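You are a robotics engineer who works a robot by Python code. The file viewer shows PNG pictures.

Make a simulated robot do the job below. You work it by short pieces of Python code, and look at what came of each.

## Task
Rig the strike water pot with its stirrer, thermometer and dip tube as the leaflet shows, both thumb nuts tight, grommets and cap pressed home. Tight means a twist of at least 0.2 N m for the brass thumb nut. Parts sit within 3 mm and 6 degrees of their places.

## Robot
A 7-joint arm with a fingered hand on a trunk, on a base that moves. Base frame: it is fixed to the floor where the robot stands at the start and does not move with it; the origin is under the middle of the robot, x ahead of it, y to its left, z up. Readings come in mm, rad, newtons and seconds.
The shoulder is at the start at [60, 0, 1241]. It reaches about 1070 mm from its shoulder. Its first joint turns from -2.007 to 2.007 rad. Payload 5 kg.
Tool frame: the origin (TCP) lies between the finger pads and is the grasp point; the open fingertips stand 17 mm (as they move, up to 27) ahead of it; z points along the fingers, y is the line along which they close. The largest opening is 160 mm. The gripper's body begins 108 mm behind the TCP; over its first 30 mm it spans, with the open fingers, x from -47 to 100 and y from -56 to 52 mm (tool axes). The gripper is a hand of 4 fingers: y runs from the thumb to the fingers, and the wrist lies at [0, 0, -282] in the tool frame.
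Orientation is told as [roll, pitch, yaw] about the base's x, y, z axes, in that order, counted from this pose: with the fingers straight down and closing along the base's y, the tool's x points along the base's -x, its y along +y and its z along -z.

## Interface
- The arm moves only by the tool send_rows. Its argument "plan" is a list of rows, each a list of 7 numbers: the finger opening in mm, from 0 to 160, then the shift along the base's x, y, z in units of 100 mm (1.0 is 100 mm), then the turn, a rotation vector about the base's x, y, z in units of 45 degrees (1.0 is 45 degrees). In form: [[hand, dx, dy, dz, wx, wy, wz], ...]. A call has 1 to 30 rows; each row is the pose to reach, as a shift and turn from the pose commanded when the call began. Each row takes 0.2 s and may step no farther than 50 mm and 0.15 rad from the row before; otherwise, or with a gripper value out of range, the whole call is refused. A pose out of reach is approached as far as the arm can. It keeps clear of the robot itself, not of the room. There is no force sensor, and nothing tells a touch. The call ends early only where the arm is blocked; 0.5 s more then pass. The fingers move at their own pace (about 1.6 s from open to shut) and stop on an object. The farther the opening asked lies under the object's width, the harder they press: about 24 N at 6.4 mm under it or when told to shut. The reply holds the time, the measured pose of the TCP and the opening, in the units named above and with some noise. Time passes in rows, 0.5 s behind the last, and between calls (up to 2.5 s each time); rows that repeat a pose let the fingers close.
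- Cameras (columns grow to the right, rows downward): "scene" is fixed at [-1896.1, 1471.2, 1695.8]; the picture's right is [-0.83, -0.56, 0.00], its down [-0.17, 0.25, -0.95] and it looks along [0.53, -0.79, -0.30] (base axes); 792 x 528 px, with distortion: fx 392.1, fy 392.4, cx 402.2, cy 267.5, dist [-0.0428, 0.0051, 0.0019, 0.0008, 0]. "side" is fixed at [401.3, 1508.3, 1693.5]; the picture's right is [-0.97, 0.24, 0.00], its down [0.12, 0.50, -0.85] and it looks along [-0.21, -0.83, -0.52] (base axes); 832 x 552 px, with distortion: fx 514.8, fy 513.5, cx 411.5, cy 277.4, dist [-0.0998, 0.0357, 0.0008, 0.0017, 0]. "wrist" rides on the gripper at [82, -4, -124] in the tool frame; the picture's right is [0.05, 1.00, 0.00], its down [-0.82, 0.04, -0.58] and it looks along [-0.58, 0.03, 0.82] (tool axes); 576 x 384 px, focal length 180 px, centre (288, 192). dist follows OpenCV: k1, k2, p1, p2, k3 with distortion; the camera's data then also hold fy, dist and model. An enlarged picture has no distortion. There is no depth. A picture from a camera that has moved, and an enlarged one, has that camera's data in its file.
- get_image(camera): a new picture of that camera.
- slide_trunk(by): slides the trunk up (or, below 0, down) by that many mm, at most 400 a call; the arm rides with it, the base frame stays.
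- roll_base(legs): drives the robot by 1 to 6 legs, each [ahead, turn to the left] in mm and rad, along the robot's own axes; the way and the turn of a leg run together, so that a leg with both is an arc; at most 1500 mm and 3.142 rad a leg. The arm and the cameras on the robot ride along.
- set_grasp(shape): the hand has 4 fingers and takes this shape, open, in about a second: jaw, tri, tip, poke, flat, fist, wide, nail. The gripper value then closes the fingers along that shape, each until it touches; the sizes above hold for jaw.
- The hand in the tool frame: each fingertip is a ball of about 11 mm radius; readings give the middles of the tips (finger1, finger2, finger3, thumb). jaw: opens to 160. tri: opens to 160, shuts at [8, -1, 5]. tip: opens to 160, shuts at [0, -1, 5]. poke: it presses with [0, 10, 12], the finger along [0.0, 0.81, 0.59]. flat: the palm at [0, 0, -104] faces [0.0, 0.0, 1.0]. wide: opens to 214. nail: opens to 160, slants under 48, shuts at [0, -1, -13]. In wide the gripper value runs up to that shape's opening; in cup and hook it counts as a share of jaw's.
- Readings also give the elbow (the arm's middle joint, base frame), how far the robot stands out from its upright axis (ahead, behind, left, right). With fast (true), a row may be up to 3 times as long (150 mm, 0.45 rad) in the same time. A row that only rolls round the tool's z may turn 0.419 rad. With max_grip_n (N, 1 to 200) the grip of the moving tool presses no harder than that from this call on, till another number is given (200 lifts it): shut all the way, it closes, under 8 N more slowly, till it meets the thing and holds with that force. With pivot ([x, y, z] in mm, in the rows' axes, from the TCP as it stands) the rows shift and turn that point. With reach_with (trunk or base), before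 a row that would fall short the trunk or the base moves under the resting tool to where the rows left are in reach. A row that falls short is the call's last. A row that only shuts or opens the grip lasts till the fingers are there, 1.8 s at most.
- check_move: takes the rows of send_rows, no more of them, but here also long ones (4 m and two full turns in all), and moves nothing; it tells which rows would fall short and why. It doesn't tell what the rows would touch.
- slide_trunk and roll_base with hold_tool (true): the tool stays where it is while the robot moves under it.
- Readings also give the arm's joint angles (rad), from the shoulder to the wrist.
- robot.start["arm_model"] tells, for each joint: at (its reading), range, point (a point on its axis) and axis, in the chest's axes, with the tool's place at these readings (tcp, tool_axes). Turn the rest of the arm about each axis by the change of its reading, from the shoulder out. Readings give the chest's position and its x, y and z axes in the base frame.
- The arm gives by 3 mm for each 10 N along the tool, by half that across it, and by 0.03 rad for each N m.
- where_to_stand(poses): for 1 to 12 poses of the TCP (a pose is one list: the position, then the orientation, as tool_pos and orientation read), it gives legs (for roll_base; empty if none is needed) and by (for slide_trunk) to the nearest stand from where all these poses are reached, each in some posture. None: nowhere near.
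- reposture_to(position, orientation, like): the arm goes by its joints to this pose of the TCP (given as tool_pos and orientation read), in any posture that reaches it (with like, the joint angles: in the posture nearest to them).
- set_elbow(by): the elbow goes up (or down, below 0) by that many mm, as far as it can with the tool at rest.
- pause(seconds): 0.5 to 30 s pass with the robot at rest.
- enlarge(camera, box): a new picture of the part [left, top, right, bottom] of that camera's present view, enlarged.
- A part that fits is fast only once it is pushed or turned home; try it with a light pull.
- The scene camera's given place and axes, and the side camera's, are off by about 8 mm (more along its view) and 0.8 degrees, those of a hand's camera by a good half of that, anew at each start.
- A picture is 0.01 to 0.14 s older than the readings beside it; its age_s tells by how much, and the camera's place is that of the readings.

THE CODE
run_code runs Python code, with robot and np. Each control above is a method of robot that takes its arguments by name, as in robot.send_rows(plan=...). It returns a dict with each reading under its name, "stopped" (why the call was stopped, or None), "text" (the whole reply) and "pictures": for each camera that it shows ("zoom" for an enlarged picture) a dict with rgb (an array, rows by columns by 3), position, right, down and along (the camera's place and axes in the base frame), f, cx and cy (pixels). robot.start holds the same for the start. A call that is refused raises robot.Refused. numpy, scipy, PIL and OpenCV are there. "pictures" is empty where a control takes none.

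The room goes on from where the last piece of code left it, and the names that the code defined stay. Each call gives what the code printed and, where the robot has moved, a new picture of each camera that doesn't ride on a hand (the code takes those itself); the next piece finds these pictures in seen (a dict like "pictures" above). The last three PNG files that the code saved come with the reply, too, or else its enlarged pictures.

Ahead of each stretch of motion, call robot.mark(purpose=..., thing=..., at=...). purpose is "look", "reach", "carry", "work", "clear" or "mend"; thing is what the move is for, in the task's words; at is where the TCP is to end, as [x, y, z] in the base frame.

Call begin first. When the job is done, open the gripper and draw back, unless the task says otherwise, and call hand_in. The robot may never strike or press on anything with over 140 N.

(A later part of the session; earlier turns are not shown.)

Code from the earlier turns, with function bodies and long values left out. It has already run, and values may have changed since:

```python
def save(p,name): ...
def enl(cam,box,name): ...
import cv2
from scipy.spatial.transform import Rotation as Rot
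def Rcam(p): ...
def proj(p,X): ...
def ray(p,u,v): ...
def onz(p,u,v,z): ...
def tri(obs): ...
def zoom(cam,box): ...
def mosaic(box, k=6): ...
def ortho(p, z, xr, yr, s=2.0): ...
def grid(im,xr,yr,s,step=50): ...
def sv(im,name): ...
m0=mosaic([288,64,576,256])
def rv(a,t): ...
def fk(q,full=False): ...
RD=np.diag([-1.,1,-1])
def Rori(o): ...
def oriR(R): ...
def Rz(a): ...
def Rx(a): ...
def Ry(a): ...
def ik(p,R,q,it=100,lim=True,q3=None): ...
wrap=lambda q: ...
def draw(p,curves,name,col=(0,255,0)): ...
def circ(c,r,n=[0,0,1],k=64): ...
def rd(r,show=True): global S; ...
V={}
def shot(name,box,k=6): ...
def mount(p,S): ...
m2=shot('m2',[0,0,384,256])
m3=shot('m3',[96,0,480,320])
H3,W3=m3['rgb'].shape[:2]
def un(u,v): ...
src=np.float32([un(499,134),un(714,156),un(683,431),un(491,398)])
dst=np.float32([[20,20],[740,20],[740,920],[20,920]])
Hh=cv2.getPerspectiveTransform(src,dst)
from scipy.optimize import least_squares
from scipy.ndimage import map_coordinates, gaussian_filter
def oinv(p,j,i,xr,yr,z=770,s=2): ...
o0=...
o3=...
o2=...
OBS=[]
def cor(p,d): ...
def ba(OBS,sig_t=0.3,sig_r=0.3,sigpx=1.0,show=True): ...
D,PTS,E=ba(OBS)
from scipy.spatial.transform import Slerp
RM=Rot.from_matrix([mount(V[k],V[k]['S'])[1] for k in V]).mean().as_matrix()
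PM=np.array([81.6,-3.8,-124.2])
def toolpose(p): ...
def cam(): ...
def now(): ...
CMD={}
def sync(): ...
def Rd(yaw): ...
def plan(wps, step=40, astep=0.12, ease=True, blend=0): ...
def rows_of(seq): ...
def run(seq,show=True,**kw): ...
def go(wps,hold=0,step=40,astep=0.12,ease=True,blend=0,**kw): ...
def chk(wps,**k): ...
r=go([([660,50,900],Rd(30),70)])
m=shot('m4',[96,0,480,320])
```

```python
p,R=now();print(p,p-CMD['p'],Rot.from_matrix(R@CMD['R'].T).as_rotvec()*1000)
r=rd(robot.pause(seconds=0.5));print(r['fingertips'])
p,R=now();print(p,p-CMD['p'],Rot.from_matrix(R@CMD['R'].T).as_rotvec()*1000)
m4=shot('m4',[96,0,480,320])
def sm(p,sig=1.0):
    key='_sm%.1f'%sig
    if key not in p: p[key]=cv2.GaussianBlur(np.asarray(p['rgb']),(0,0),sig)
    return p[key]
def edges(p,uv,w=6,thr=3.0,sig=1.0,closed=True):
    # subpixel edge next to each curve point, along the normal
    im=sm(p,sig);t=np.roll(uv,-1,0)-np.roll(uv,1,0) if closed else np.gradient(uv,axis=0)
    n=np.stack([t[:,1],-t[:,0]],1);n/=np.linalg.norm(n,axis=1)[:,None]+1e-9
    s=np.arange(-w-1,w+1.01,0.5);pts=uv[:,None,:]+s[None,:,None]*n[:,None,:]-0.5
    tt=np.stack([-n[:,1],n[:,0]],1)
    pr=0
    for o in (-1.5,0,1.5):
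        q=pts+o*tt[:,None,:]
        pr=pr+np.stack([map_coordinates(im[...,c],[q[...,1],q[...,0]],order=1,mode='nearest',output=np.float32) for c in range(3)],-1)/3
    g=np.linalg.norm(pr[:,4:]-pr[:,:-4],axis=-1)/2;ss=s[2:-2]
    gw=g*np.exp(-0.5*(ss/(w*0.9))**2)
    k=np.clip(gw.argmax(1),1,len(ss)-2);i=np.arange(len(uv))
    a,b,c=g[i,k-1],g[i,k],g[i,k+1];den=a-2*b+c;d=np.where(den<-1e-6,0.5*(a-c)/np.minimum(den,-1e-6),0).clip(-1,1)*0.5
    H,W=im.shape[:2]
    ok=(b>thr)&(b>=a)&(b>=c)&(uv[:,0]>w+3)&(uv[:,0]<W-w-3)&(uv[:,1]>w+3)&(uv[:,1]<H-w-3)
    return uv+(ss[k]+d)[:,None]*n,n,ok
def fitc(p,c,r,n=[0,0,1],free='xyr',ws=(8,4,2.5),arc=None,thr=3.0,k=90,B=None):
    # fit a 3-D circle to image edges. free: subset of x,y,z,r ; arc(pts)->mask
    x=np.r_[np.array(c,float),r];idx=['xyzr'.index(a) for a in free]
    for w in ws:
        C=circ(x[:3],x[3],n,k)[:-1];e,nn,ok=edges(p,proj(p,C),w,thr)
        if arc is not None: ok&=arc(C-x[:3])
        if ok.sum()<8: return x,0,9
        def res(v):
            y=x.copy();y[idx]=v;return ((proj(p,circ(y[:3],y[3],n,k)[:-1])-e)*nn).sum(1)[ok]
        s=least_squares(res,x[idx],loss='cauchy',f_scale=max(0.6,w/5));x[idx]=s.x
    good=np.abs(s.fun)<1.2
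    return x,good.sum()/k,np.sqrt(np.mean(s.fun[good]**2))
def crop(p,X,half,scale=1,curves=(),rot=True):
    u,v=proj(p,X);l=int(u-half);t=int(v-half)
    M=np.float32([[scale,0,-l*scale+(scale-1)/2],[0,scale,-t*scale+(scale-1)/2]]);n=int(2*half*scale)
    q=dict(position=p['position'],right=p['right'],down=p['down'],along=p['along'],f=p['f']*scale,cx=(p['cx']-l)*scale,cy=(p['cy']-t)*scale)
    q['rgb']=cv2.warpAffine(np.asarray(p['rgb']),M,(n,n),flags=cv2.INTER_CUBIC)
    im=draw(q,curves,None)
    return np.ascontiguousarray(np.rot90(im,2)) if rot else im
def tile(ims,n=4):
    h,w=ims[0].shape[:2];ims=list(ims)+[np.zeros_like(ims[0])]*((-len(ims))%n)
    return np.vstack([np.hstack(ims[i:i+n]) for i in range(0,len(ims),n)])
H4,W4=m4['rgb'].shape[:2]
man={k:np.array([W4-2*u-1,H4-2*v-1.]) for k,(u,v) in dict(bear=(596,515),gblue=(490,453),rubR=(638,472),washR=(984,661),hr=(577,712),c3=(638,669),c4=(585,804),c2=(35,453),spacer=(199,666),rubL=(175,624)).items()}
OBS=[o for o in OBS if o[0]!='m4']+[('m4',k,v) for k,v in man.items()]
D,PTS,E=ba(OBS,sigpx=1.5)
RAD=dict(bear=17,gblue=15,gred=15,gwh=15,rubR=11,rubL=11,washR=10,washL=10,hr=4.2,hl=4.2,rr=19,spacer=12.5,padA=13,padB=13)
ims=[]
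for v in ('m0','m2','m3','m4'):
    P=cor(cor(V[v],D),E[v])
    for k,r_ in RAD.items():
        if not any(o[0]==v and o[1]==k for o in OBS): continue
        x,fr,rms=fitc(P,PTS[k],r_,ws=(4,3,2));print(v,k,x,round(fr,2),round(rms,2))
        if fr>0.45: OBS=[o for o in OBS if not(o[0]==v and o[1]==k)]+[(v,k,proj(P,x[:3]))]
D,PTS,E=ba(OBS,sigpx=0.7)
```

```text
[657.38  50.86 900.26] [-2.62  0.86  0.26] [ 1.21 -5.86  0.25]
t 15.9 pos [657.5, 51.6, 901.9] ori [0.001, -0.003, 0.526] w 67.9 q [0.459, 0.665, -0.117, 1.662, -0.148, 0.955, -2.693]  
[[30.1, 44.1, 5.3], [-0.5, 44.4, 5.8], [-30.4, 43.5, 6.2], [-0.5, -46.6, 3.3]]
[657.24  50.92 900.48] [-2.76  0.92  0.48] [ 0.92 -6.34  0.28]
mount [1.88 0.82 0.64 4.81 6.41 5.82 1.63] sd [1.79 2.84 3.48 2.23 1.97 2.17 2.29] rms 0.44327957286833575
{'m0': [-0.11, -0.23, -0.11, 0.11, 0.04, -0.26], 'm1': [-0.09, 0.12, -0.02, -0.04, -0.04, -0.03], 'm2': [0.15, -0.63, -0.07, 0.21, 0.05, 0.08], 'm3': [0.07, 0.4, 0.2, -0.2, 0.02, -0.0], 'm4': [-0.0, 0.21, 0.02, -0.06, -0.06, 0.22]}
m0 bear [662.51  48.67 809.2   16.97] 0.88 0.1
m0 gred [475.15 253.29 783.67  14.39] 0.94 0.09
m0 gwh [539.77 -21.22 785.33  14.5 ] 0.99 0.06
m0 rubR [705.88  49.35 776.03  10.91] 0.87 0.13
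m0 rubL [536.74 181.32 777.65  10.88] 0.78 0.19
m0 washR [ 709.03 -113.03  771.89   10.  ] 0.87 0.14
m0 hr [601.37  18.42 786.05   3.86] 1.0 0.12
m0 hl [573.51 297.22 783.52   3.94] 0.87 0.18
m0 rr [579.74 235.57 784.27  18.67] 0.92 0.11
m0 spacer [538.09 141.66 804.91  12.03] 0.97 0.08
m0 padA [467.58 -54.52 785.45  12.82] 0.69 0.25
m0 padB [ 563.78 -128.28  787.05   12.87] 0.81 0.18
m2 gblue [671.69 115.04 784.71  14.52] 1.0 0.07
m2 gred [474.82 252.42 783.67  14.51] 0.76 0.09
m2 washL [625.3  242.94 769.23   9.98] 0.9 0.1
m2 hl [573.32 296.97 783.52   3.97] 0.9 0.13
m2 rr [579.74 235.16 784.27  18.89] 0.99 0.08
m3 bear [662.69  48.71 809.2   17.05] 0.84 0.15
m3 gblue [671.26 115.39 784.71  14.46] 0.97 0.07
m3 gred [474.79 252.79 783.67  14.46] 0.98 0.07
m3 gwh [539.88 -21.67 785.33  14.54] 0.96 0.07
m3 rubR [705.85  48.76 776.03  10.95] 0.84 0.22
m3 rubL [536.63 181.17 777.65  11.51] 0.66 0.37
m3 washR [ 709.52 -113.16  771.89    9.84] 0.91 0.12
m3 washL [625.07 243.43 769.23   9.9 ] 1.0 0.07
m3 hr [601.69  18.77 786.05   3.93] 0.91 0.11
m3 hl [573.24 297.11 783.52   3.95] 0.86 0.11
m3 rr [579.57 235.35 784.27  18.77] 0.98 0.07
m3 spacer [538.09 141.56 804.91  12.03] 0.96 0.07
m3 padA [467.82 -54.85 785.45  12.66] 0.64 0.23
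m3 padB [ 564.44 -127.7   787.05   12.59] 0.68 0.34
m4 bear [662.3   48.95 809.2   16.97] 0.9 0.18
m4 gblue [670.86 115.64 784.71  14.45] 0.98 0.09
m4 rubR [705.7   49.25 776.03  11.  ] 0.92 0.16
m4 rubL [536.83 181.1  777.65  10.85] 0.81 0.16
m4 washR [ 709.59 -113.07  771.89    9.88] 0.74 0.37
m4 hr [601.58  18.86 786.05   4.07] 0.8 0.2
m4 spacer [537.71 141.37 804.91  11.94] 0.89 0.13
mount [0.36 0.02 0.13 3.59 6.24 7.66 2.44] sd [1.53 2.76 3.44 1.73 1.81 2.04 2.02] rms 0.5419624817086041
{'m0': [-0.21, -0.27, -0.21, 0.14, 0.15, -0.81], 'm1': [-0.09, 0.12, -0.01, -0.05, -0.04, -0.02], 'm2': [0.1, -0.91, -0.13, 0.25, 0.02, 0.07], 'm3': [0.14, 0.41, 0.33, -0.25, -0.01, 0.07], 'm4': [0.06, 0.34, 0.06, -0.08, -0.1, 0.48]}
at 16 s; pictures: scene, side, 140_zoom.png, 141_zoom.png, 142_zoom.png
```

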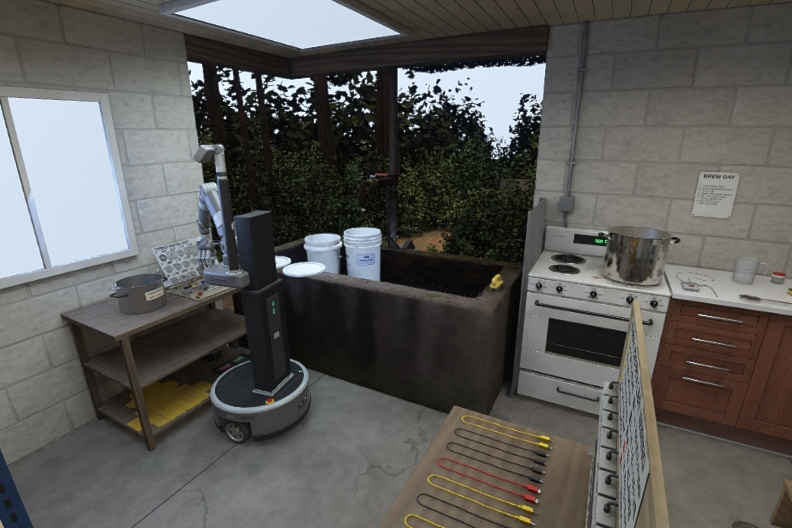

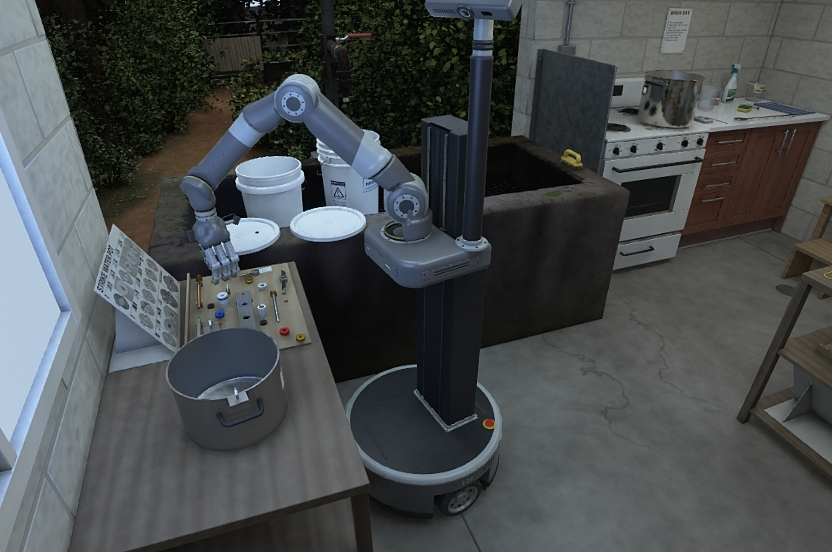

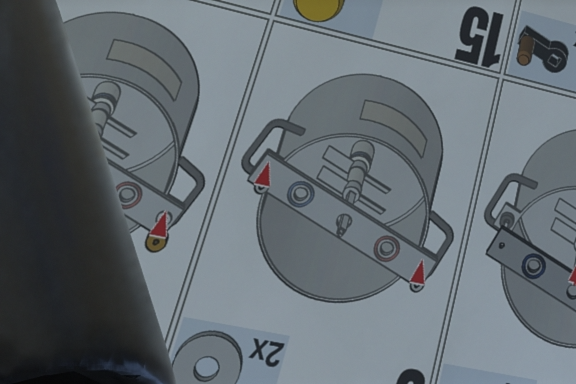

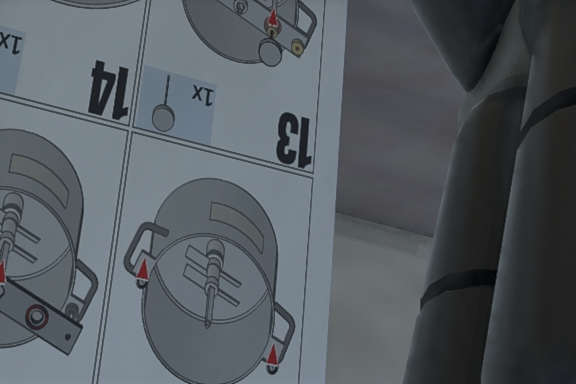

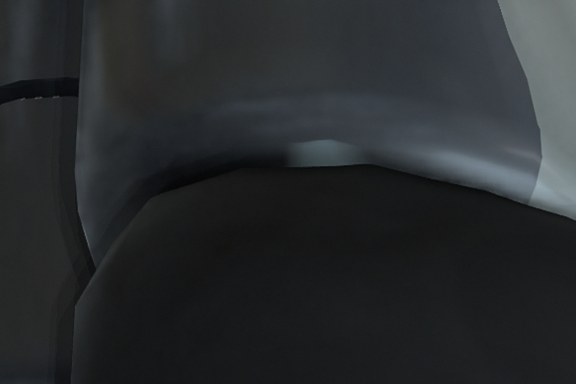

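```python
SAMEZ=[('washR','washL'),('hl','hr','rr','c1','c2','c3','c4'),('gblue','gred','gwh'),('rubR','rubL'),('padA','padB'),('nutN','nutF'),('t1','t2','t3'),('studL','studR')]
PREC={'bear','gblue','gred','gwh','rubR','washR','washL','hr','hl','rr','spacer'}
EXTRA=[]
def ba(OBS,sig_t=0.6,sig_r=0.8,show=True):
    cnt={}
    for v,k,uv in OBS: cnt[k]=cnt.get(k,0)+1
    O=[o for o in OBS if cnt[o[1]]>1];ks=sorted({o[1] for o in O});vs=sorted({o[0] for o in O})
    X0=[tri([(V[v],*uv) for v,kk,uv in O if kk==k])[0] for k in ks]
    def un(x): return x[:7],x[7:7+6*len(vs)].reshape(-1,6),x[7+6*len(vs):].reshape(-1,3)
    def res(x):
        d,e,X=un(x);C={v:cor(cor(V[v],d),e[i]) for i,v in enumerate(vs)}
        r=[(proj(C[v],X[ks.index(k)])-uv)/(0.3 if k in PREC else 1.2) for v,k,uv in O]
        z=[(X[ks.index(a)][2]-X[ks.index(g[0])][2])/0.2 for g in SAMEZ for a in g[1:] if a in ks and g[0] in ks]
        ex=[f(d) for f in EXTRA]
        return np.r_[np.ravel(r),z,d[:3]/3,d[3:6]/6,d[6]/2,(e[:,:3]/sig_t).ravel(),(e[:,3:]/sig_r).ravel(),np.ravel(ex)]
    s=least_squares(res,np.r_[np.zeros(7+6*len(vs)),np.ravel(X0)],loss='soft_l1',f_scale=2)
    d,e,X=un(s.x);cov=np.linalg.inv(s.jac.T@s.jac)
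    if show: print('mount',d,'sd',np.sqrt(np.diag(cov))[:7],'rms',np.sqrt(np.mean(s.fun[:2*len(O)]**2)));print(dict(zip(vs,e.round(2).tolist())))
    return d,dict(zip(ks,X)),dict(zip(vs,e))
D,PTS,E=ba(OBS)
print({k:v.round(1).tolist() for k,v in PTS.items()})
def intool(p,d=None):
    # the picture with its camera given in the tool frame
    q=dict(p);q['position']=PM.copy();q['right'],q['down'],q['along']=RM
    return cor(q,D if d is None else d)
def sph(p,c,r):
    v=np.array(c,float)-p['position'];L=np.linalg.norm(v);return circ(p['position']+v*(1-r*r/L/L),r*np.sqrt(1-r*r/L/L),v)
T=intool(m4)
tips=[(30,44.1,5.8),(0,44.1,5.8),(-30,44.1,5.8),(0,-46.5,3.6)]
sv(tile([crop(T,t,150,1.3,[sph(T,t,11) for t in tips]) for t in tips],4),'a.png')
```

```text
mount [-1.    0.47  0.33  3.18  8.18  9.03 -0.11] sd [1.86 2.35 2.71 1.57 1.96 2.49 1.6 ] rms 0.3738012471713032
{'m0': [-0.51, -0.35, 0.28, 0.46, 0.17, -1.09], 'm1': [-0.25, 0.36, -0.09, -0.21, -0.19, -0.09], 'm2': [0.08, -0.65, -0.36, 0.57, -0.09, 0.05], 'm3': [0.36, 0.31, 0.26, -0.64, -0.2, -0.17], 'm4': [0.25, 0.29, -0.08, -0.12, 0.44, 1.94]}
{'bc': [402.6, 307.6, 768.9], 'bear': [663.1, 47.3, 809.5], 'c1': [595.6, 312.1, 785.2], 'c2': [548.9, 307.8, 785.1], 'c3': [627.3, 5.0, 785.2], 'c4': [580.4, 0.2, 785.2], 'cap': [631.2, 205.9, 782.7], 'crank': [662.9, 243.2, 783.0], 'gblue': [671.8, 114.1, 785.4], 'gred': [475.6, 251.5, 785.4], 'gwh': [540.2, -22.8, 785.5], 'hl': [573.9, 295.7, 785.2], 'hr': [602.3, 17.5, 785.3], 'nutF': [585.5, -74.8, 783.2], 'nutN': [431.1, 291.9, 783.2], 'padA': [468.0, -55.9, 784.9], 'padB': [564.8, -129.7, 784.9], 'pin': [606.2, 539.6, 775.4], 'rr': [580.2, 234.1, 785.6], 'rubL': [537.5, 180.8, 777.5], 'rubR': [705.9, 47.4, 777.5], 'spacer': [538.6, 140.4, 805.5], 'studL': [568.2, 674.4, 959.2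], 't1': [545.0, 682.8, 929.9], 't2': [552.5, 656.6, 929.9], 't3': [591.4, 667.8, 929.9], 'washL': [625.4, 242.0, 771.5], 'washR': [709.9, -114.8, 771.5]}
at 16 s; pictures: a.png
```

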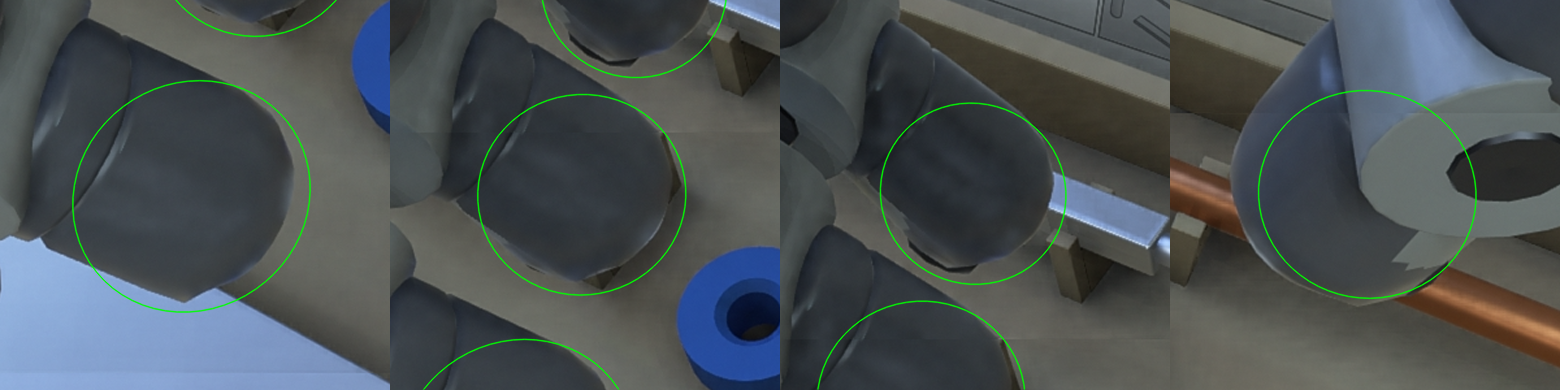

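```python
def plan(wps,step=40,astep=0.12,ease=True,blend=0):
    P=[CMD['p']];Rs=[CMD['R']];W=[CMD['w']]
    for p,R,w in wps:
        P.append(P[-1] if p is None else np.array(p,float));Rs.append(Rs[-1] if R is None else R);W.append(W[-1] if w is None else w)
    P=np.array(P);rot=Rot.from_matrix(Rs)
    st=np.broadcast_to(step,len(P)-1)
    L=[max(np.linalg.norm(P[i+1]-P[i])/st[i],(rot[i+1]*rot[i].inv()).magnitude()/astep,1e-3) for i in range(len(P)-1)]
    s=np.r_[0,np.cumsum(L)];T=s[-1];sl=Slerp(s,rot)
    if ease and T>2:
        n=int(np.ceil(T));v=np.zeros(1)
        while v.sum()<T: n+=1;v=np.minimum(1,np.minimum((np.arange(n)+1)/2.2,(n-np.arange(n))/2.6))
        u=np.cumsum(v)/v.sum()*T
    else:
        n=max(1,int(np.ceil(T-1e-6)));u=np.arange(1,n+1)/n*T
    out=[]
    for t in np.minimum(u,T):
        h=min(blend/np.max(st),t,T-t);ts=t+h*np.linspace(-1,1,9)
        p=np.array([np.interp(ts,s,P[:,k]).mean() for k in range(3)])
        i=min(max(int(np.searchsorted(s,t-1e-9)),1),len(W)-1)
        out.append((p,sl(t).as_matrix(),float(W[i])))
    return out
def grip(ws,**kw): return run([(CMD['p'],CMD['R'],w) for w in ws],**kw)
def W(p): return cor(p,D)
def look(name,box,wait=0.5):
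    if wait: rd(robot.pause(seconds=wait),False)
    return shot(name,box)
def show(m,name='a.png',sc=0.5,curves=(),P=None):
    im=draw(P if P is not None else m,curves,None)
    sv(cv2.resize(np.ascontiguousarray(np.rot90(im,2)),None,fx=sc,fy=sc,interpolation=cv2.INTER_AREA),name)
x,_,_=fitc(W(m4),PTS['bear'],17,free='xyz');print(x)
sync()
r=go([([x[0],x[1],840],Rd(30),50),([x[0],x[1],806],None,50)],step=[30,15])
m=look('m5',[192,128,384,256]);print(now()[0],S['fingertips'])
x2,fr,_=fitc(W(m),x[:3],17,free='xyz');print(x2,fr)
xt,fr,_=fitc(intool(m),(x2[:3]-now()[0])@now()[1],17,free='xyz');print('in tool',xt,fr)
show(m,sc=0.7,curves=[circ(x2[:3],17)],P=W(m))
```

```text
[663.22  46.79 809.22  17.  ]
t 17.5 pos [666.1, 46.4, 806.3] ori [0.001, 0.003, 0.522] w 50.3 q [0.466, 0.848, -0.112, 1.613, -0.082, 0.803, -2.665]  
 cam-tool [665.72  46.35 806.09] err [ 2.5  -0.44  0.09] rot err mrad [-2.16  3.17 -1.13]
[665.62  46.24 806.44] [[29.9, 35.1, 6.5], [-0.3, 35.0, 4.7], [-29.9, 35.3, 6.1], [0.3, -37.1, 4.2]]
[662.93  47.33 809.14  17.  ] 0.8444444444444444
in tool [ 1.87  2.28 -2.84 17.  ] 0.9
at 18 s; pictures: scene, side, a.png
```

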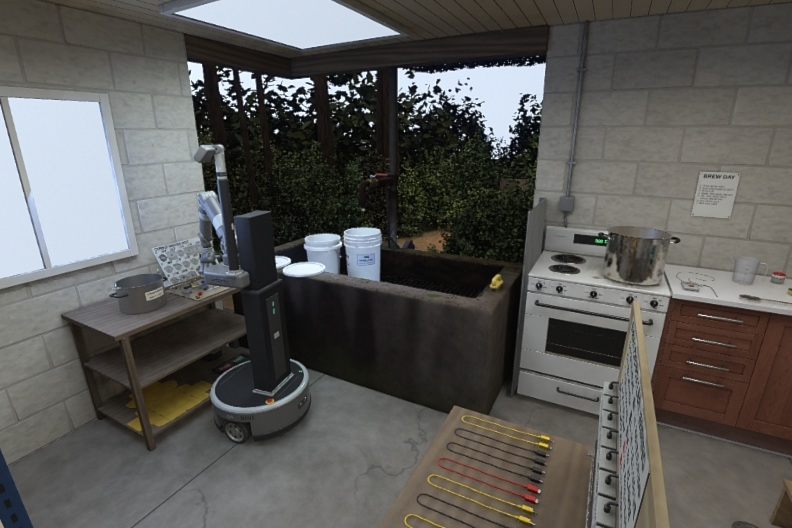

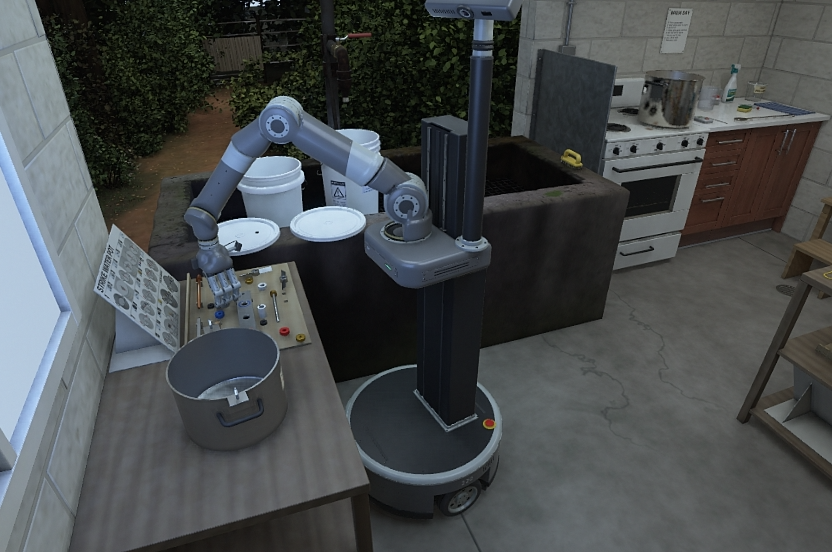

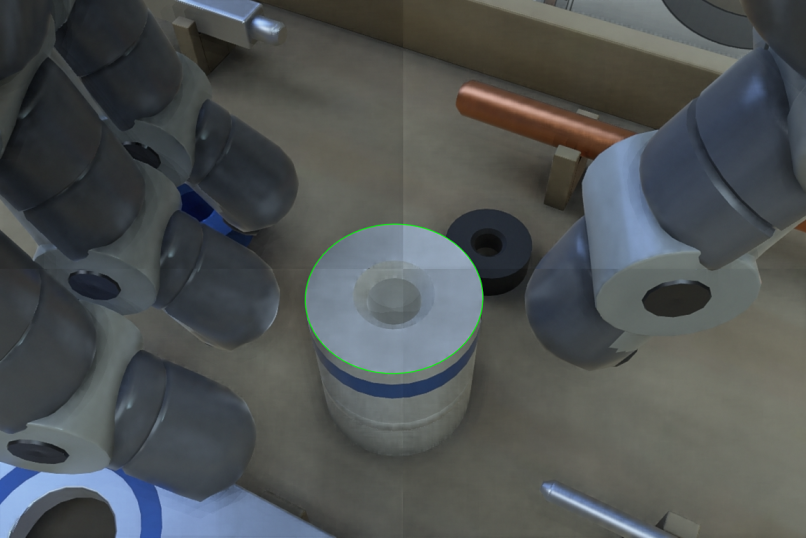

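```python
CMD['p']=CMD['p']+np.array([2.76,-0.92,-0.48]);CMD['R']=Rot.from_rotvec(np.array([-0.92,6.34,-0.28])/1000).as_matrix()@CMD['R']
p1=np.array([663.0,47.0,805.5])
r=run([(p1,Rd(30),42),(p1,Rd(30),38),(p1,Rd(30),29),(p1,Rd(30),29)]);print(r['fingertips'])
m=look('m6',[240,160,336,224],0)
xt,fr,_=fitc(intool(m),[0,0,-3],17,free='xyz',ws=(14,6,3));print('in tool',xt,fr)
show(m,sc=1,curves=[circ(xt[:3],17)],P=intool(m))
```

```text
t 20.0 pos [661.3, 46.4, 806.6] ori [0.0, 0.003, 0.524] w 28.0 q [0.468, 0.84, -0.11, 1.628, -0.08, 0.792, -2.663]  
 cam-tool [661.94  46.82 805.96] err [-1.06 -0.18  0.46] rot err mrad [-2.61  3.34 -2.12]
[[30.1, 20.8, 5.1], [-0.3, 29.3, 6.4], [-29.7, 20.8, 5.2], [0.4, -24.1, 2.7]]
in tool [ 2.41  2.18 -6.84 17.  ] 0
at 20 s; pictures: scene, side, a.png
```

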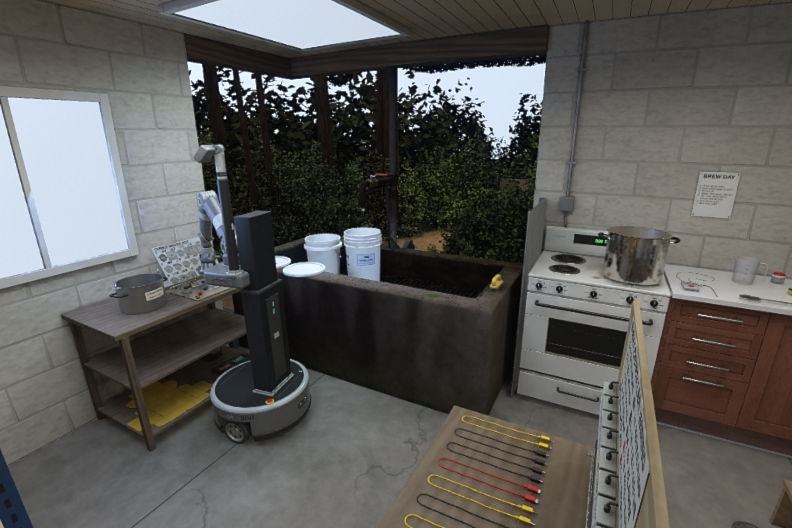

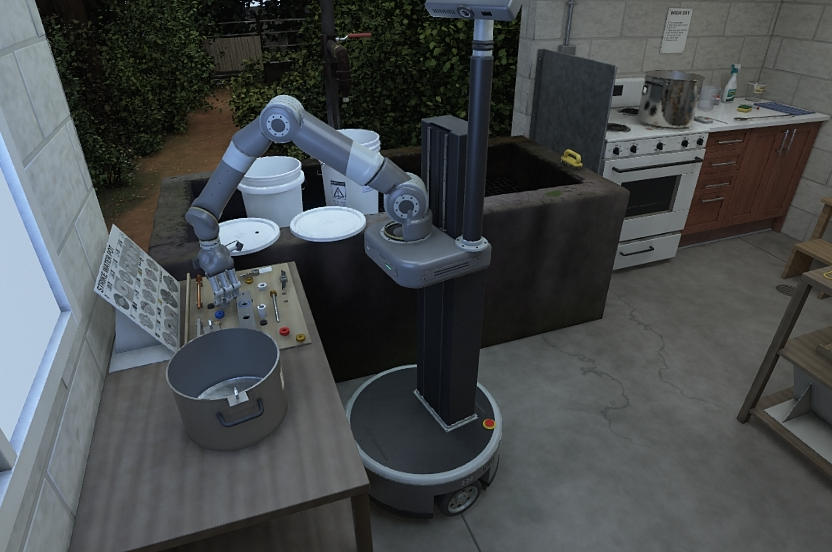

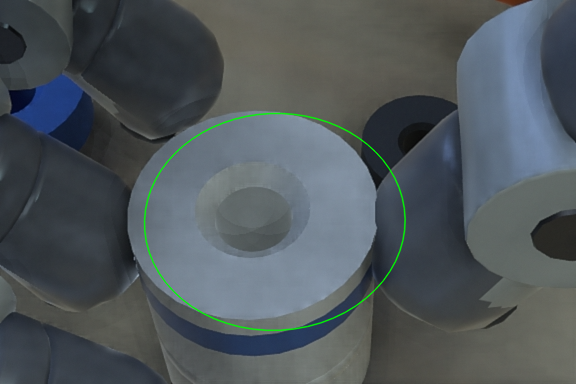

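```python
def frame(t): return Rot.from_rotvec([t[0],t[1],0]).as_matrix()
def model_curves(P,c,Rp,model):
    # model items: ('c',z,r,arc) circle; ('s',z0,z1,r) side lines; part z axis = Rp[:,2]
    out=[];cl=(P['position']-c)@Rp
    for it in model:
        if it[0]=='c':
            _,z,r,arc=it[:4];a0=np.arctan2(cl[1],cl[0]);h=np.arccos(min(1,r/np.hypot(cl[0],cl[1])))
            if arc=='all': t=np.linspace(0,2*np.pi,72,endpoint=False)
            elif arc=='near': t=a0+np.linspace(-1,1,36)*max(h*0.92,0.1)
            elif arc=='far': t=a0+np.pi+np.linspace(-1,1,36)*(np.pi-h)*0.92
            else: t=a0+np.radians(np.linspace(arc[0],arc[1],30))
            out.append(np.stack([r*np.cos(t),r*np.sin(t),np.full(len(t),z)],1))
        elif it[0]=='s':
            _,z0,z1,r=it[:4];a0=np.arctan2(cl[1],cl[0]);h=np.arccos(min(1,r/np.hypot(cl[0],cl[1])))
            for sg in (it[4] if len(it)>4 else (-1,1)):
                zz=np.linspace(z0,z1,int(np.clip(abs(z1-z0)*1.2,8,40)));out.append(np.stack([np.full(len(zz),r*np.cos(a0+sg*h)),np.full(len(zz),r*np.sin(a0+sg*h)),zz],1))
        elif it[0]=='l':
            a,b=np.array(it[1],float),np.array(it[2],float);out.append(np.linspace(a,b,int(np.clip(np.linalg.norm(b-a)*1.2,8,40))))
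    return [c+o@Rp.T for o in out]
def fitm(Ps,c,R0,model,free='xyzab',ws=(8,4,2.5),thr=2.0,prior=None,mask=None,info=True):
    if isinstance(Ps,dict): Ps=[Ps]
    x=np.r_[np.array(c,float),0,0,0];x0=x.copy();idx=['xyzabc'.index(a) for a in free]
    def pose(y): return y[:3],Rot.from_rotvec(y[3:]/100).as_matrix()@R0
    for w in ws:
        Es=[]
        for P in Ps:
            cs=model_curves(P,*pose(x),model);z=[edges(P,proj(P,C),w,thr,closed=False) for C in cs]
            e,nn,ok=[np.concatenate([q[i] for q in z]) for i in range(3)]
            if mask is not None: ok&=mask(P,e)
            Es.append((e,nn,ok))
        def res(v):
            y=x.copy();y[idx]=v;o=[]
            for P,(e,nn,ok) in zip(Ps,Es): o.append(((proj(P,np.concatenate(model_curves(P,*pose(y),model)))-e)*nn).sum(1)[ok])
            pr=[] if prior is None else ((y-x0)/np.array(prior))[idx]
            return np.r_[np.concatenate(o),pr]
        if sum(q[2].sum() for q in Es)<8: print('fit lost');break
        s=least_squares(res,x[idx],loss='cauchy',f_scale=max(0.6,w/5));x[idx]=s.x
    good=np.abs(s.fun)<1.0;N=sum(len(q[2]) for q in Es);c,Rp=pose(x)
    if info: print('  fit',c,'axis',Rp[:,2].round(3).tolist(),'xaxis',Rp[:,0].round(3).tolist() if 'c' in free else '','inl %.2f rms %.2f'%(good.sum()/N,np.sqrt(np.mean(s.fun[good]**2))))
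    return c,Rp
UP=np.eye(3);DN=np.diag([-1.,1,-1])
m5=V['m5'];P=W(m5)
for z in (-5,-6,-9,-11,-24,-26,-40): 
    x,fr,rms=fitc(P,[662.93,47.33,809.14+z],17,free='z',ws=(5,3),arc=lambda q:q@[-.866,-.5,0]>6,thr=1.0);print(z,x[2]-809.14,fr,rms)
for z,r_ in ((0,7.5),(-2,5.3)):print(fitc(P,[662.93,47.33,809.14+z],r_,free='zr',ws=(5,3),thr=0.7))
robot.mark(purpose='carry',thing='bottom bearing',at=[606,540,802])
r=go([([663,47,900],None,None),([650,200,1010],None,None),([606,540,1010],None,None),([606,540,960],None,None)],blend=50)
m=look('m7',[96,64,480,256]);print(S['fingertips']);show(m,sc=0.55)
```

```text
-5 -4.423160689119754 0.34444444444444444 0.2811812879324284
-6 -4.417042445476568 0.36666666666666664 0.28235943080821085
-9 -10.293178138526514 0.3111111111111111 0.336405798302449
-11 -10.297886748432234 0.3 0.3402748813580654
-24 -23.442003060206957 0.2222222222222222 0.4760407187796059
-26 -26.022439081842208 0.2111111111111111 0.3720999324470046
-40 -40.006523910476744 0.2111111111111111 0.33740228949708295
(array([662.93,  47.33, 809.12,   7.83]), np.float64(0.8777777777777778), np.float64(0.23866131723608577))
(array([662.93,  47.33, 806.61,   5.32]), np.float64(0.7666666666666667), np.float64(0.2564539450374285))
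t 24.2 pos [604.5, 538.9, 956.3] ori [0.005, -0.002, 0.521] w 28.4 q [-0.307, 0.639, -0.014, 1.531, -0.293, 1.136, -1.838]  
 cam-tool [606.7  538.72 958.2 ] err [ 0.7  -1.28 -1.8 ] rot err mrad [ 6.63 -0.03 -2.88]
[[29.1, 23.9, 5.5], [0.3, 28.0, 7.7], [-30.4, 25.2, 5.5], [0.1, -27.1, 3.8]]
at 25 s; pictures: scene, side, a.png
```

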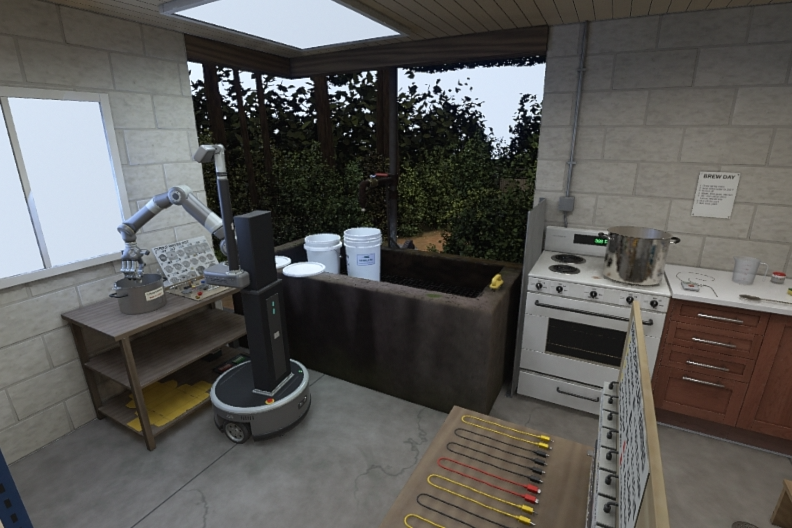

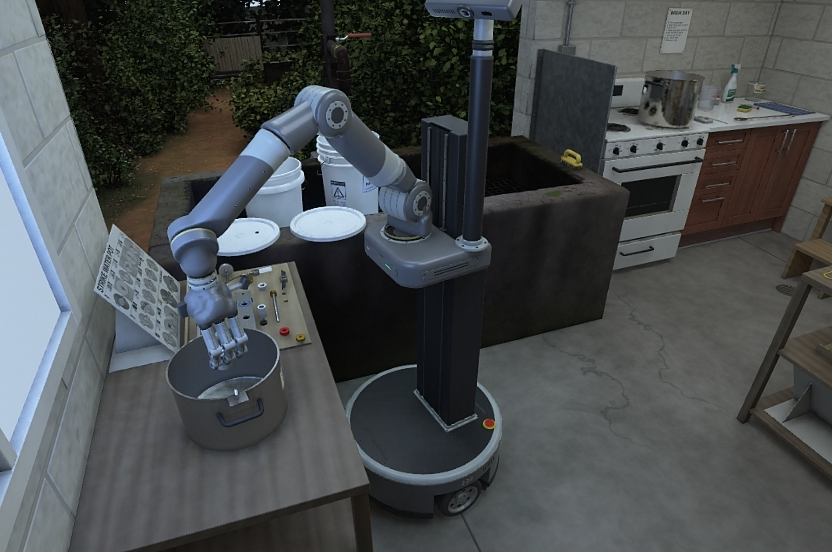

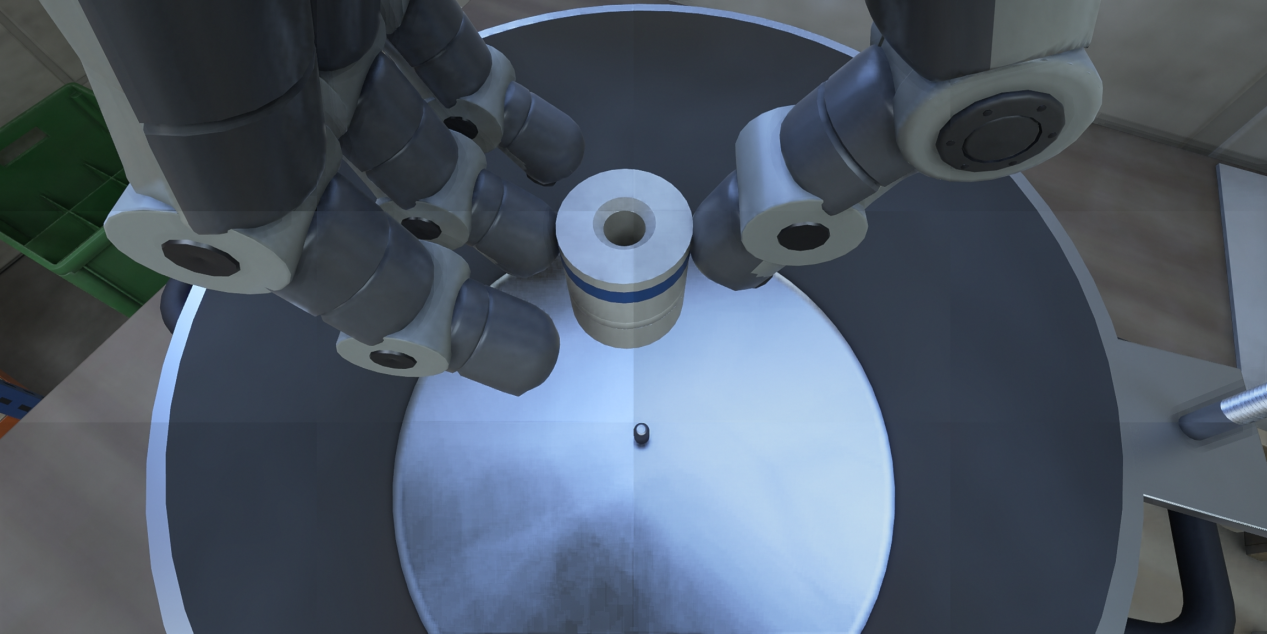

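```python
m7=V['m7'];T=intool(m7)
MB=[('c',0,17,'all'),('c',0,7.85,'all'),('c',-4.4,17.1,(-55,55)),('c',-10.3,17.1,(-55,55)),('c',-40,17,'near'),('s',-38,-22,17)]
cb,Rb=fitm(T,[0,1,-3],DN,MB,ws=(14,6,3))
for v in ('m1','m2','m7'):
    P=W(V[v])
    for r_ in (120,124.5):
        x,fr,rms=fitc(P,[606,539.6,930],r_,free='xyr',ws=(10,5,3),k=240);print(v,x,round(fr,2),round(rms,2))
    print(' floor',fitc(P,[606,539.6,767],120,free='xyz',ws=(12,5,3),k=240))
ims=[crop(T,[0,0,15],170,1.15,model_curves(T,cb,Rb,MB))]
for v in ('m1','m2','m7'):
    P=W(V[v]);ims.append(crop(P,PTS['pin'],39,5,[PTS['pin']]))
sv(tile([cv2.resize(i,(390,390)) for i in ims]),'a.png')
```

```text
fit [-1.33  2.99 -1.67] axis [0.008, -0.002, -1.0] xaxis  inl 0.87 rms 0.29
m1 [606.01 539.82 930.   123.63] 0.16 0.15
m1 [605.81 539.22 930.   124.22] 0.45 0.19
 floor (array([602.14, 540.51, 777.74, 120.  ]), np.float64(0.325), np.float64(0.47743280245746933))
m2 [606.36 539.77 930.   124.  ] 0.9 0.18
m2 [606.35 539.77 930.   124.  ] 0.89 0.17
 floor (array([603.19, 534.92, 782.38, 120.  ]), np.float64(0.425), np.float64(0.20115479369678213))
m7 [605.34 539.14 930.   120.16] 0 9
m7 [608.37 539.54 930.   125.84] 0.42 0.3
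 floor (array([606.29, 538.68, 768.08, 120.  ]), np.float64(0.05), np.float64(0.39094964256205833))
at 25 s; pictures: a.png
```

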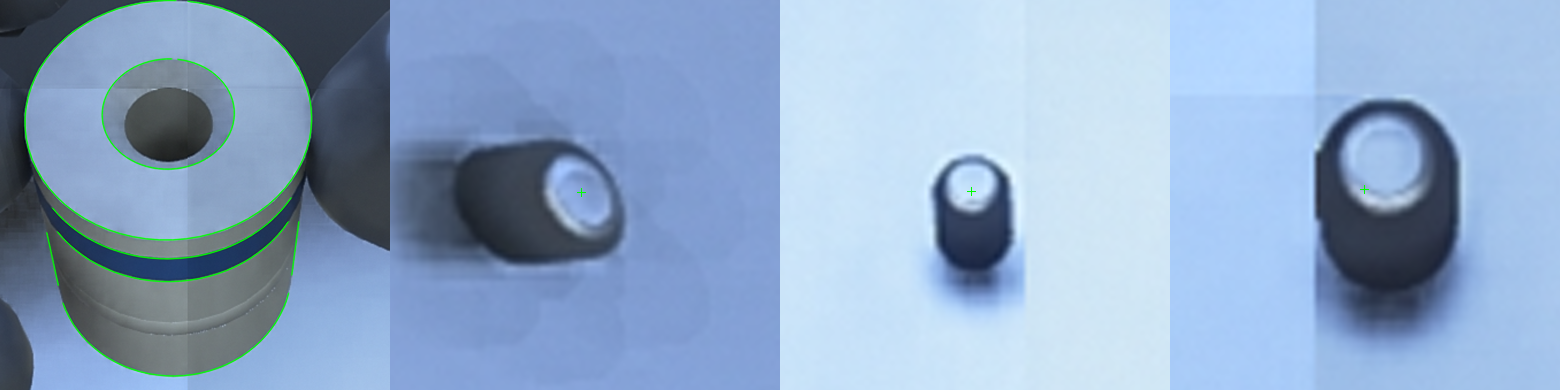

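```python
P=W(m7);x,fr,rms=fitc(P,[608.37,539.54,932],124,free='xyz',ws=(10,5,3),k=240);print(x,fr,rms)
print(fitc(P,x[:3],120,free='r',ws=(10,5,3),k=240))
for v in ('m1','m2'): print(v,fitc(W(V[v]),[606.3,539.7,930],124,free='xyz',ws=(5,3),k=240))
for v in V:
    p,R=toolpose(V[v]);s=V[v]['S'];print(v,np.array(s['tool_pos'])-p,Rot.from_matrix(Rori(s['orientation'])@R.T).as_rotvec()*1000, s['joint angles'])
for v in ('m0','m3','m4','m5'): print(v,fitc(W(V[v]),[663,47,809.2],17,free='xyz',ws=(5,3)))
for v in ('m1','m2','m7'):
    P=W(V[v]);u=proj(P,PTS['pin'])+({'m7':np.array([-4.5,6])}.get(v,0));print(v,fitc(P,onz(P,*u,777),2.4,free='xyr',ws=(2,1.5)))
```

```text
[607.35 538.86 932.22 124.  ] 0.44583333333333336 0.298238246667271
(array([607.35, 538.86, 932.22, 120.  ]), 0, 9)
m1 (array([605.36, 539.24, 930.59, 124.  ]), np.float64(0.4583333333333333), np.float64(0.18836858719233232))
m2 (array([606.35, 539.77, 930.  , 124.  ]), np.float64(0.8833333333333333), np.float64(0.18249267392430926))
m0 [ 0.94 -0.92 -0.1 ] [0.04 2.26 1.11] [0.307, 0.269, -0.213, 1.878, -0.255, 1.175, -2.44]
m1 [-0.28 -1.02 -0.57] [ 1.6   0.72 -1.46] [0.307, 0.269, -0.213, 1.878, -0.257, 1.176, -2.44]
m2 [-0.59 -1.16  0.12] [ 0.68  0.44 -0.44] [0.307, 0.269, -0.213, 1.878, -0.255, 1.175, -2.442]
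m3 [-0.28 -1.18  0.43] [-1.6  -1.06  0.79] [0.307, 0.271, -0.211, 1.878, -0.253, 1.173, -2.44]
m4 [0.26 0.68 1.42] [1.44 4.25 2.13] [0.459, 0.665, -0.117, 1.662, -0.148, 0.955, -2.693]
m5 [0.38 0.16 0.16] [0.92 0.34 1.07] [0.466, 0.846, -0.112, 1.614, -0.082, 0.801, -2.665]
m6 [-0.64 -0.42  0.64] [ 1.11 -0.74  2.52] [0.468, 0.84, -0.11, 1.628, -0.08, 0.792, -2.663]
m7 [-2.12  0.12 -1.82] [-1.47  0.13  0.01] [-0.307, 0.637, -0.012, 1.532, -0.291, 1.134, -1.838]
m0 (array([663.35,  47.22, 811.05,  17.  ]), np.float64(0.9), np.float64(0.1049522689322275))
m3 (array([661.9 ,  46.92, 811.25,  17.  ]), np.float64(0.8555555555555555), np.float64(0.19125718792629484))
m4 (array([663.23,  46.79, 809.2 ,  17.  ]), np.float64(0.9444444444444444), np.float64(0.1669932550916932))
m5 (array([662.94,  47.33, 809.12,  17.  ]), np.float64(0.8666666666666667), np.float64(0.18066959577612618))
m1 (array([604.88, 539.53, 777.  ,   2.27]), np.float64(0.6777777777777778), np.float64(0.24588626470129846))
m2 (array([605.96, 539.24, 777.  ,   2.18]), np.float64(0.8111111111111111), np.float64(0.07885422326657152))
m7 (array([607.7 , 539.1 , 777.  ,   2.46]), np.float64(0.6), np.float64(0.20467406869239854))
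at 25 s; pictures: none, as the robot has not moved
```

```python
def addobs(v,k,uv):
    global OBS
    OBS=[o for o in OBS if not(o[0]==v and o[1]==k)]+[(v,k,np.array(uv,float))]
for v,c in (('m1',[604.88,539.53,777]),('m2',[605.96,539.24,777]),('m7',[607.7,539.1,777])): addobs(v,'pin',proj(W(V[v]),c))
for v,c in (('m1',[605.36,539.24,930.59]),('m2',[606.35,539.77,930]),('m7',[607.35,538.86,932.22])): addobs(v,'rim',proj(W(V[v]),c))
addobs('m5','bear',proj(W(m5),[662.94,47.33,809.12]))
x,fr,_=fitc(W(m5),PTS['rubR'],11,ws=(6,3));print(x,fr);addobs('m5','rubR',proj(W(m5),x[:3]))
# tab corners (far tab) in m2 and m7
addobs('m2','t4',(148+1250.5,176+650.5));addobs('m2','t5',(228+1250.5,228+650.5));addobs('m2','t6',(166+1250.5,321+650.5));addobs('m2','t7',(90+1250.5,270+650.5))
H7,W7=m7['rgb'].shape[:2]
addobs('m7','t5',(W7-1143.5/.55,H7-495/.55));addobs('m7','t6',(W7-1117/.55,H7-339/.55))
SAMEZ[-2]=('t1','t2','t3','t5','t6','rim');PREC|={'pin','rim'}
D,PTS,E=ba(OBS)
print({k:PTS[k].round(1).tolist() for k in ('pin','rim','bear','washL','t1','t5','t6','studL')})
for v in ('m1','m2','m7'): print(v,fitc(cor(W(V[v]),E[v]),PTS['rim'],123.5,free='xyr',ws=(8,5,3),k=240))
```

```text
[705.5   47.35 777.52  10.93] 0.7444444444444445
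mount [-2.4  -1.03 -0.83  2.24  5.92 12.52 -0.49] sd [1.16 1.99 2.59 1.19 1.19 1.4  1.47] rms 0.4460852421694061
{'m0': [-0.59, -0.62, 0.18, 0.78, 0.22, -1.18], 'm1': [-0.38, 0.31, -0.5, -0.12, -0.48, 0.34], 'm2': [0.27, -0.14, -0.25, 0.19, -0.08, -0.38], 'm3': [0.31, 0.55, 0.45, -0.89, -0.14, -0.27], 'm4': [0.35, 0.2, -0.15, -0.07, 0.37, 1.75], 'm5': [-0.09, 0.23, -0.03, -0.02, -0.08, 0.03], 'm7': [0.01, -0.66, 0.26, 0.13, 0.28, 0.2]}
{'pin': [606.6, 536.5, 777.5], 'rim': [606.2, 536.2, 932.2], 'bear': [662.5, 44.9, 809.6], 'washL': [625.6, 239.9, 771.5], 't1': [546.0, 679.1, 932.2], 't5': [619.9, 409.2, 932.3], 't6': [658.1, 419.6, 932.2], 'studL': [569.1, 670.8, 961.3]}
m1 (array([606.32, 536.11, 932.2 , 123.78]), np.float64(0.4708333333333333), np.float64(0.18127040142541737))
m2 (array([606.2 , 536.08, 932.2 , 123.4 ]), np.float64(0.8791666666666667), np.float64(0.2007721228250424))
m7 (array([606.28, 536.27, 932.2 , 123.69]), np.float64(0.44583333333333336), np.float64(0.3130477395697399))
at 25 s; pictures: none, as the robot has not moved
```

```python
T=intool(m7);cb,Rb=fitm(T,cb,DN,MB,ws=(10,5,3))
POT=np.array([606.4,536.3,0])
off=Rd(30)@(cb-40*Rb[:,2]);print(off)
tgt=POT+[0,0,828]-off
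r=go([(tgt,None,None)],step=25)
m=look('m8',[240,112,336,240])
P=W(m);p,R=toolpose(m)
cb,Rb=fitm(intool(m),cb,DN,MB,ws=(6,3))
bot=p+R@(cb-40*Rb[:,2]);print('bearing bottom',bot)
x,fr,_=fitc(P,POT+[0,0,777.5],2.4,free='xyr',ws=(4,2));print('pin',x,fr)
MP=[('c',0,2.4,'all'),('s',-10,-4,4),('c',-3,4,'far'),('c',-12,4,'near')]
c,_=fitm(P,x[:3],UP,MP[:3],free='xy',ws=(4,2))
sv(crop(P,POT+[0,0,800],190,2,model_curves(P,c,UP,MP)),'a.png')
```

```text
fit [-0.93  1.99 -0.89] axis [-0.02, 0.02, -1.0] xaxis  inl 0.31 rms 0.40
[ -0.47   1.11 -39.09]
t 26.4 pos [607.1, 535.1, 865.4] ori [-0.005, -0.002, 0.522] w 28.4 q [-0.297, 0.768, -0.002, 1.566, -0.251, 0.939, -1.766]  
 cam-tool [606.98 535.27 866.6 ] err [ 0.11  0.07 -0.5 ] rot err mrad [-0.38 -4.53 -1.13]
  fit [ 0.26  1.2  -1.68] axis [0.009, -0.001, -1.0] xaxis  inl 0.83 rms 0.26
bearing bottom [606.6  536.5  828.28]
pin [606.6  536.45 777.5    2.7 ] 0.2111111111111111
  fit [606.84 536.37 777.5 ] axis [0.0, 0.0, 1.0] xaxis  inl 0.23 rms 0.43
at 27 s; pictures: scene, side, a.png
```

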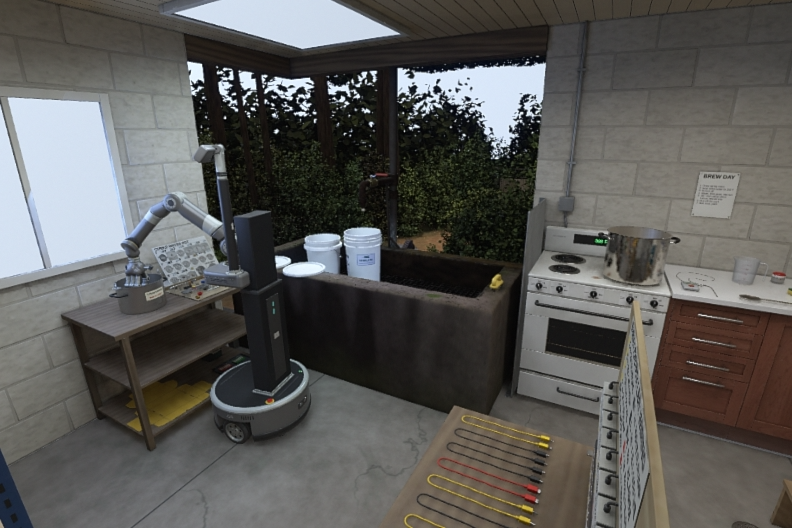

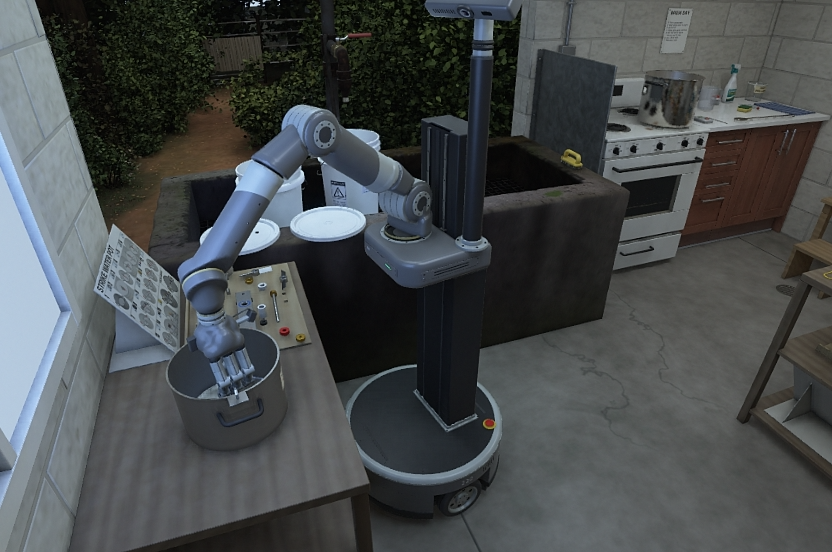

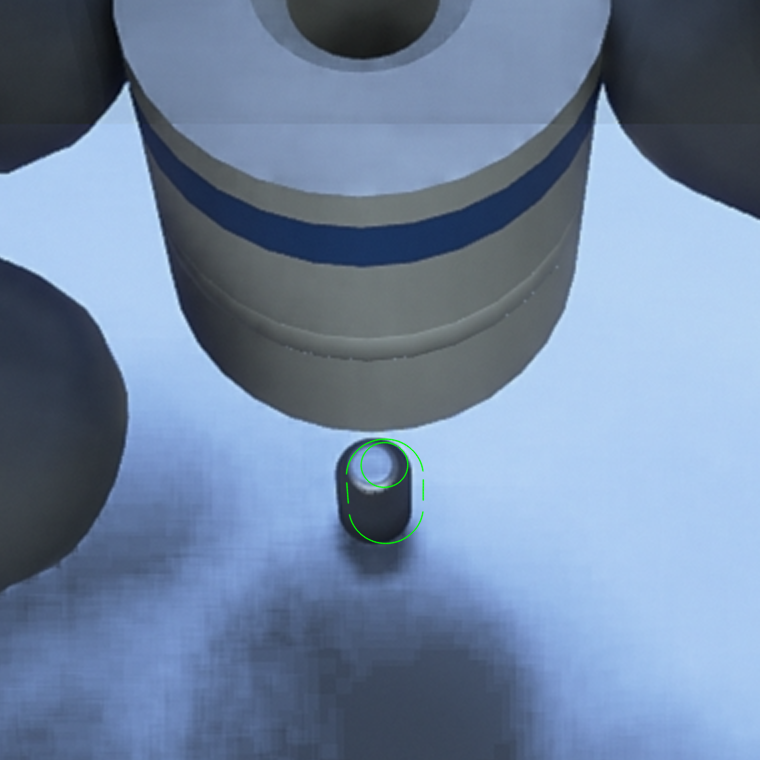

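```python
def grads(P):
    if '_g' not in P:
        im=sm(P,1.5).astype(np.float32);P['_g']=(cv2.Sobel(im,cv2.CV_32F,1,0)/8,cv2.Sobel(im,cv2.CV_32F,0,1)/8)
    return P['_g']
def score(P,c,Rp,model,rng):
    gx,gy=grads(P);H,Wd=gx.shape[:2];U=[];N=[]
    for C in model_curves(P,c,Rp,model):
        uv=proj(P,C);t=np.gradient(uv,axis=0);n=np.stack([t[:,1],-t[:,0]],1);U.append(uv);N.append(n/(np.linalg.norm(n,axis=1)[:,None]+1e-9))
    U=np.concatenate(U);N=np.concatenate(N);d=np.arange(-rng,rng+1)
    uu=np.clip(np.floor(U[:,0]).astype(int)[:,None,None]+d[None,None,:],0,Wd-1);vv=np.clip(np.floor(U[:,1]).astype(int)[:,None,None]+d[None,:,None],0,H-1)
    gn=np.linalg.norm(gx[vv,uu]*N[:,0,None,None,None]+gy[vv,uu]*N[:,1,None,None,None],axis=-1)
    gt=np.linalg.norm(gx[vv,uu]*N[:,1,None,None,None]-gy[vv,uu]*N[:,0,None,None,None],axis=-1)
    s=np.sqrt(np.clip(gn-1.5*gt,0,12)).mean(0);i,j=np.unravel_index(s.argmax(),s.shape);return s.max(),np.array([d[j],d[i]])
def coarse(P,c,Rp,model,rng=20,nrm=None):
    c=np.array(c,float);s,d=score(P,c,Rp,model,rng);u=proj(P,c)+d;r_=ray(P,*u);n=Rp[:,2] if nrm is None else np.array(nrm,float)
    return P['position']+r_*((c-P['position'])@n)/(r_@n)
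c=coarse(P,POT+[0,0,777.5],UP,MP);c,_=fitm(P,c,UP,MP,free='xy',ws=(3,2))
print('pin',c,'bottom',bot)
xy=c[:2]-(bot-p)[:2]
print(xy,CMD['p'])
r=go([([xy[0],xy[1],822],None,None)],step=15)
m=look('m9',[240,112,336,240]);p,R=toolpose(m);cb,Rb=fitm(intool(m),cb,DN,MB,ws=(6,3));print('bottom',p+R@(cb-40*Rb[:,2]))
sv(np.zeros((8,8,3),np.uint8),'a.png')
```

```text
fit [606.18 537.34 777.5 ] axis [0.0, 0.0, 1.0] xaxis  inl 0.51 rms 0.28
pin [606.18 537.34 777.5 ] bottom [606.6  536.5  828.28]
[606.56 536.22] [606.87 535.19 867.09]
t 28.2 pos [606.1, 535.2, 821.9] ori [-0.005, -0.002, 0.522] w 28.4 q [-0.293, 0.841, 0.005, 1.566, -0.236, 0.853, -1.733]  
 cam-tool [605.74 535.44 821.67] err [-0.82 -0.78 -0.33] rot err mrad [-2.53 -2.61 -3.41]
  fit [ 0.3   1.2  -1.74] axis [0.007, -0.002, -1.0] xaxis  inl 0.90 rms 0.30
bottom [604.99 536.55 783.79]
at 29 s; pictures: scene, side, a.png
```

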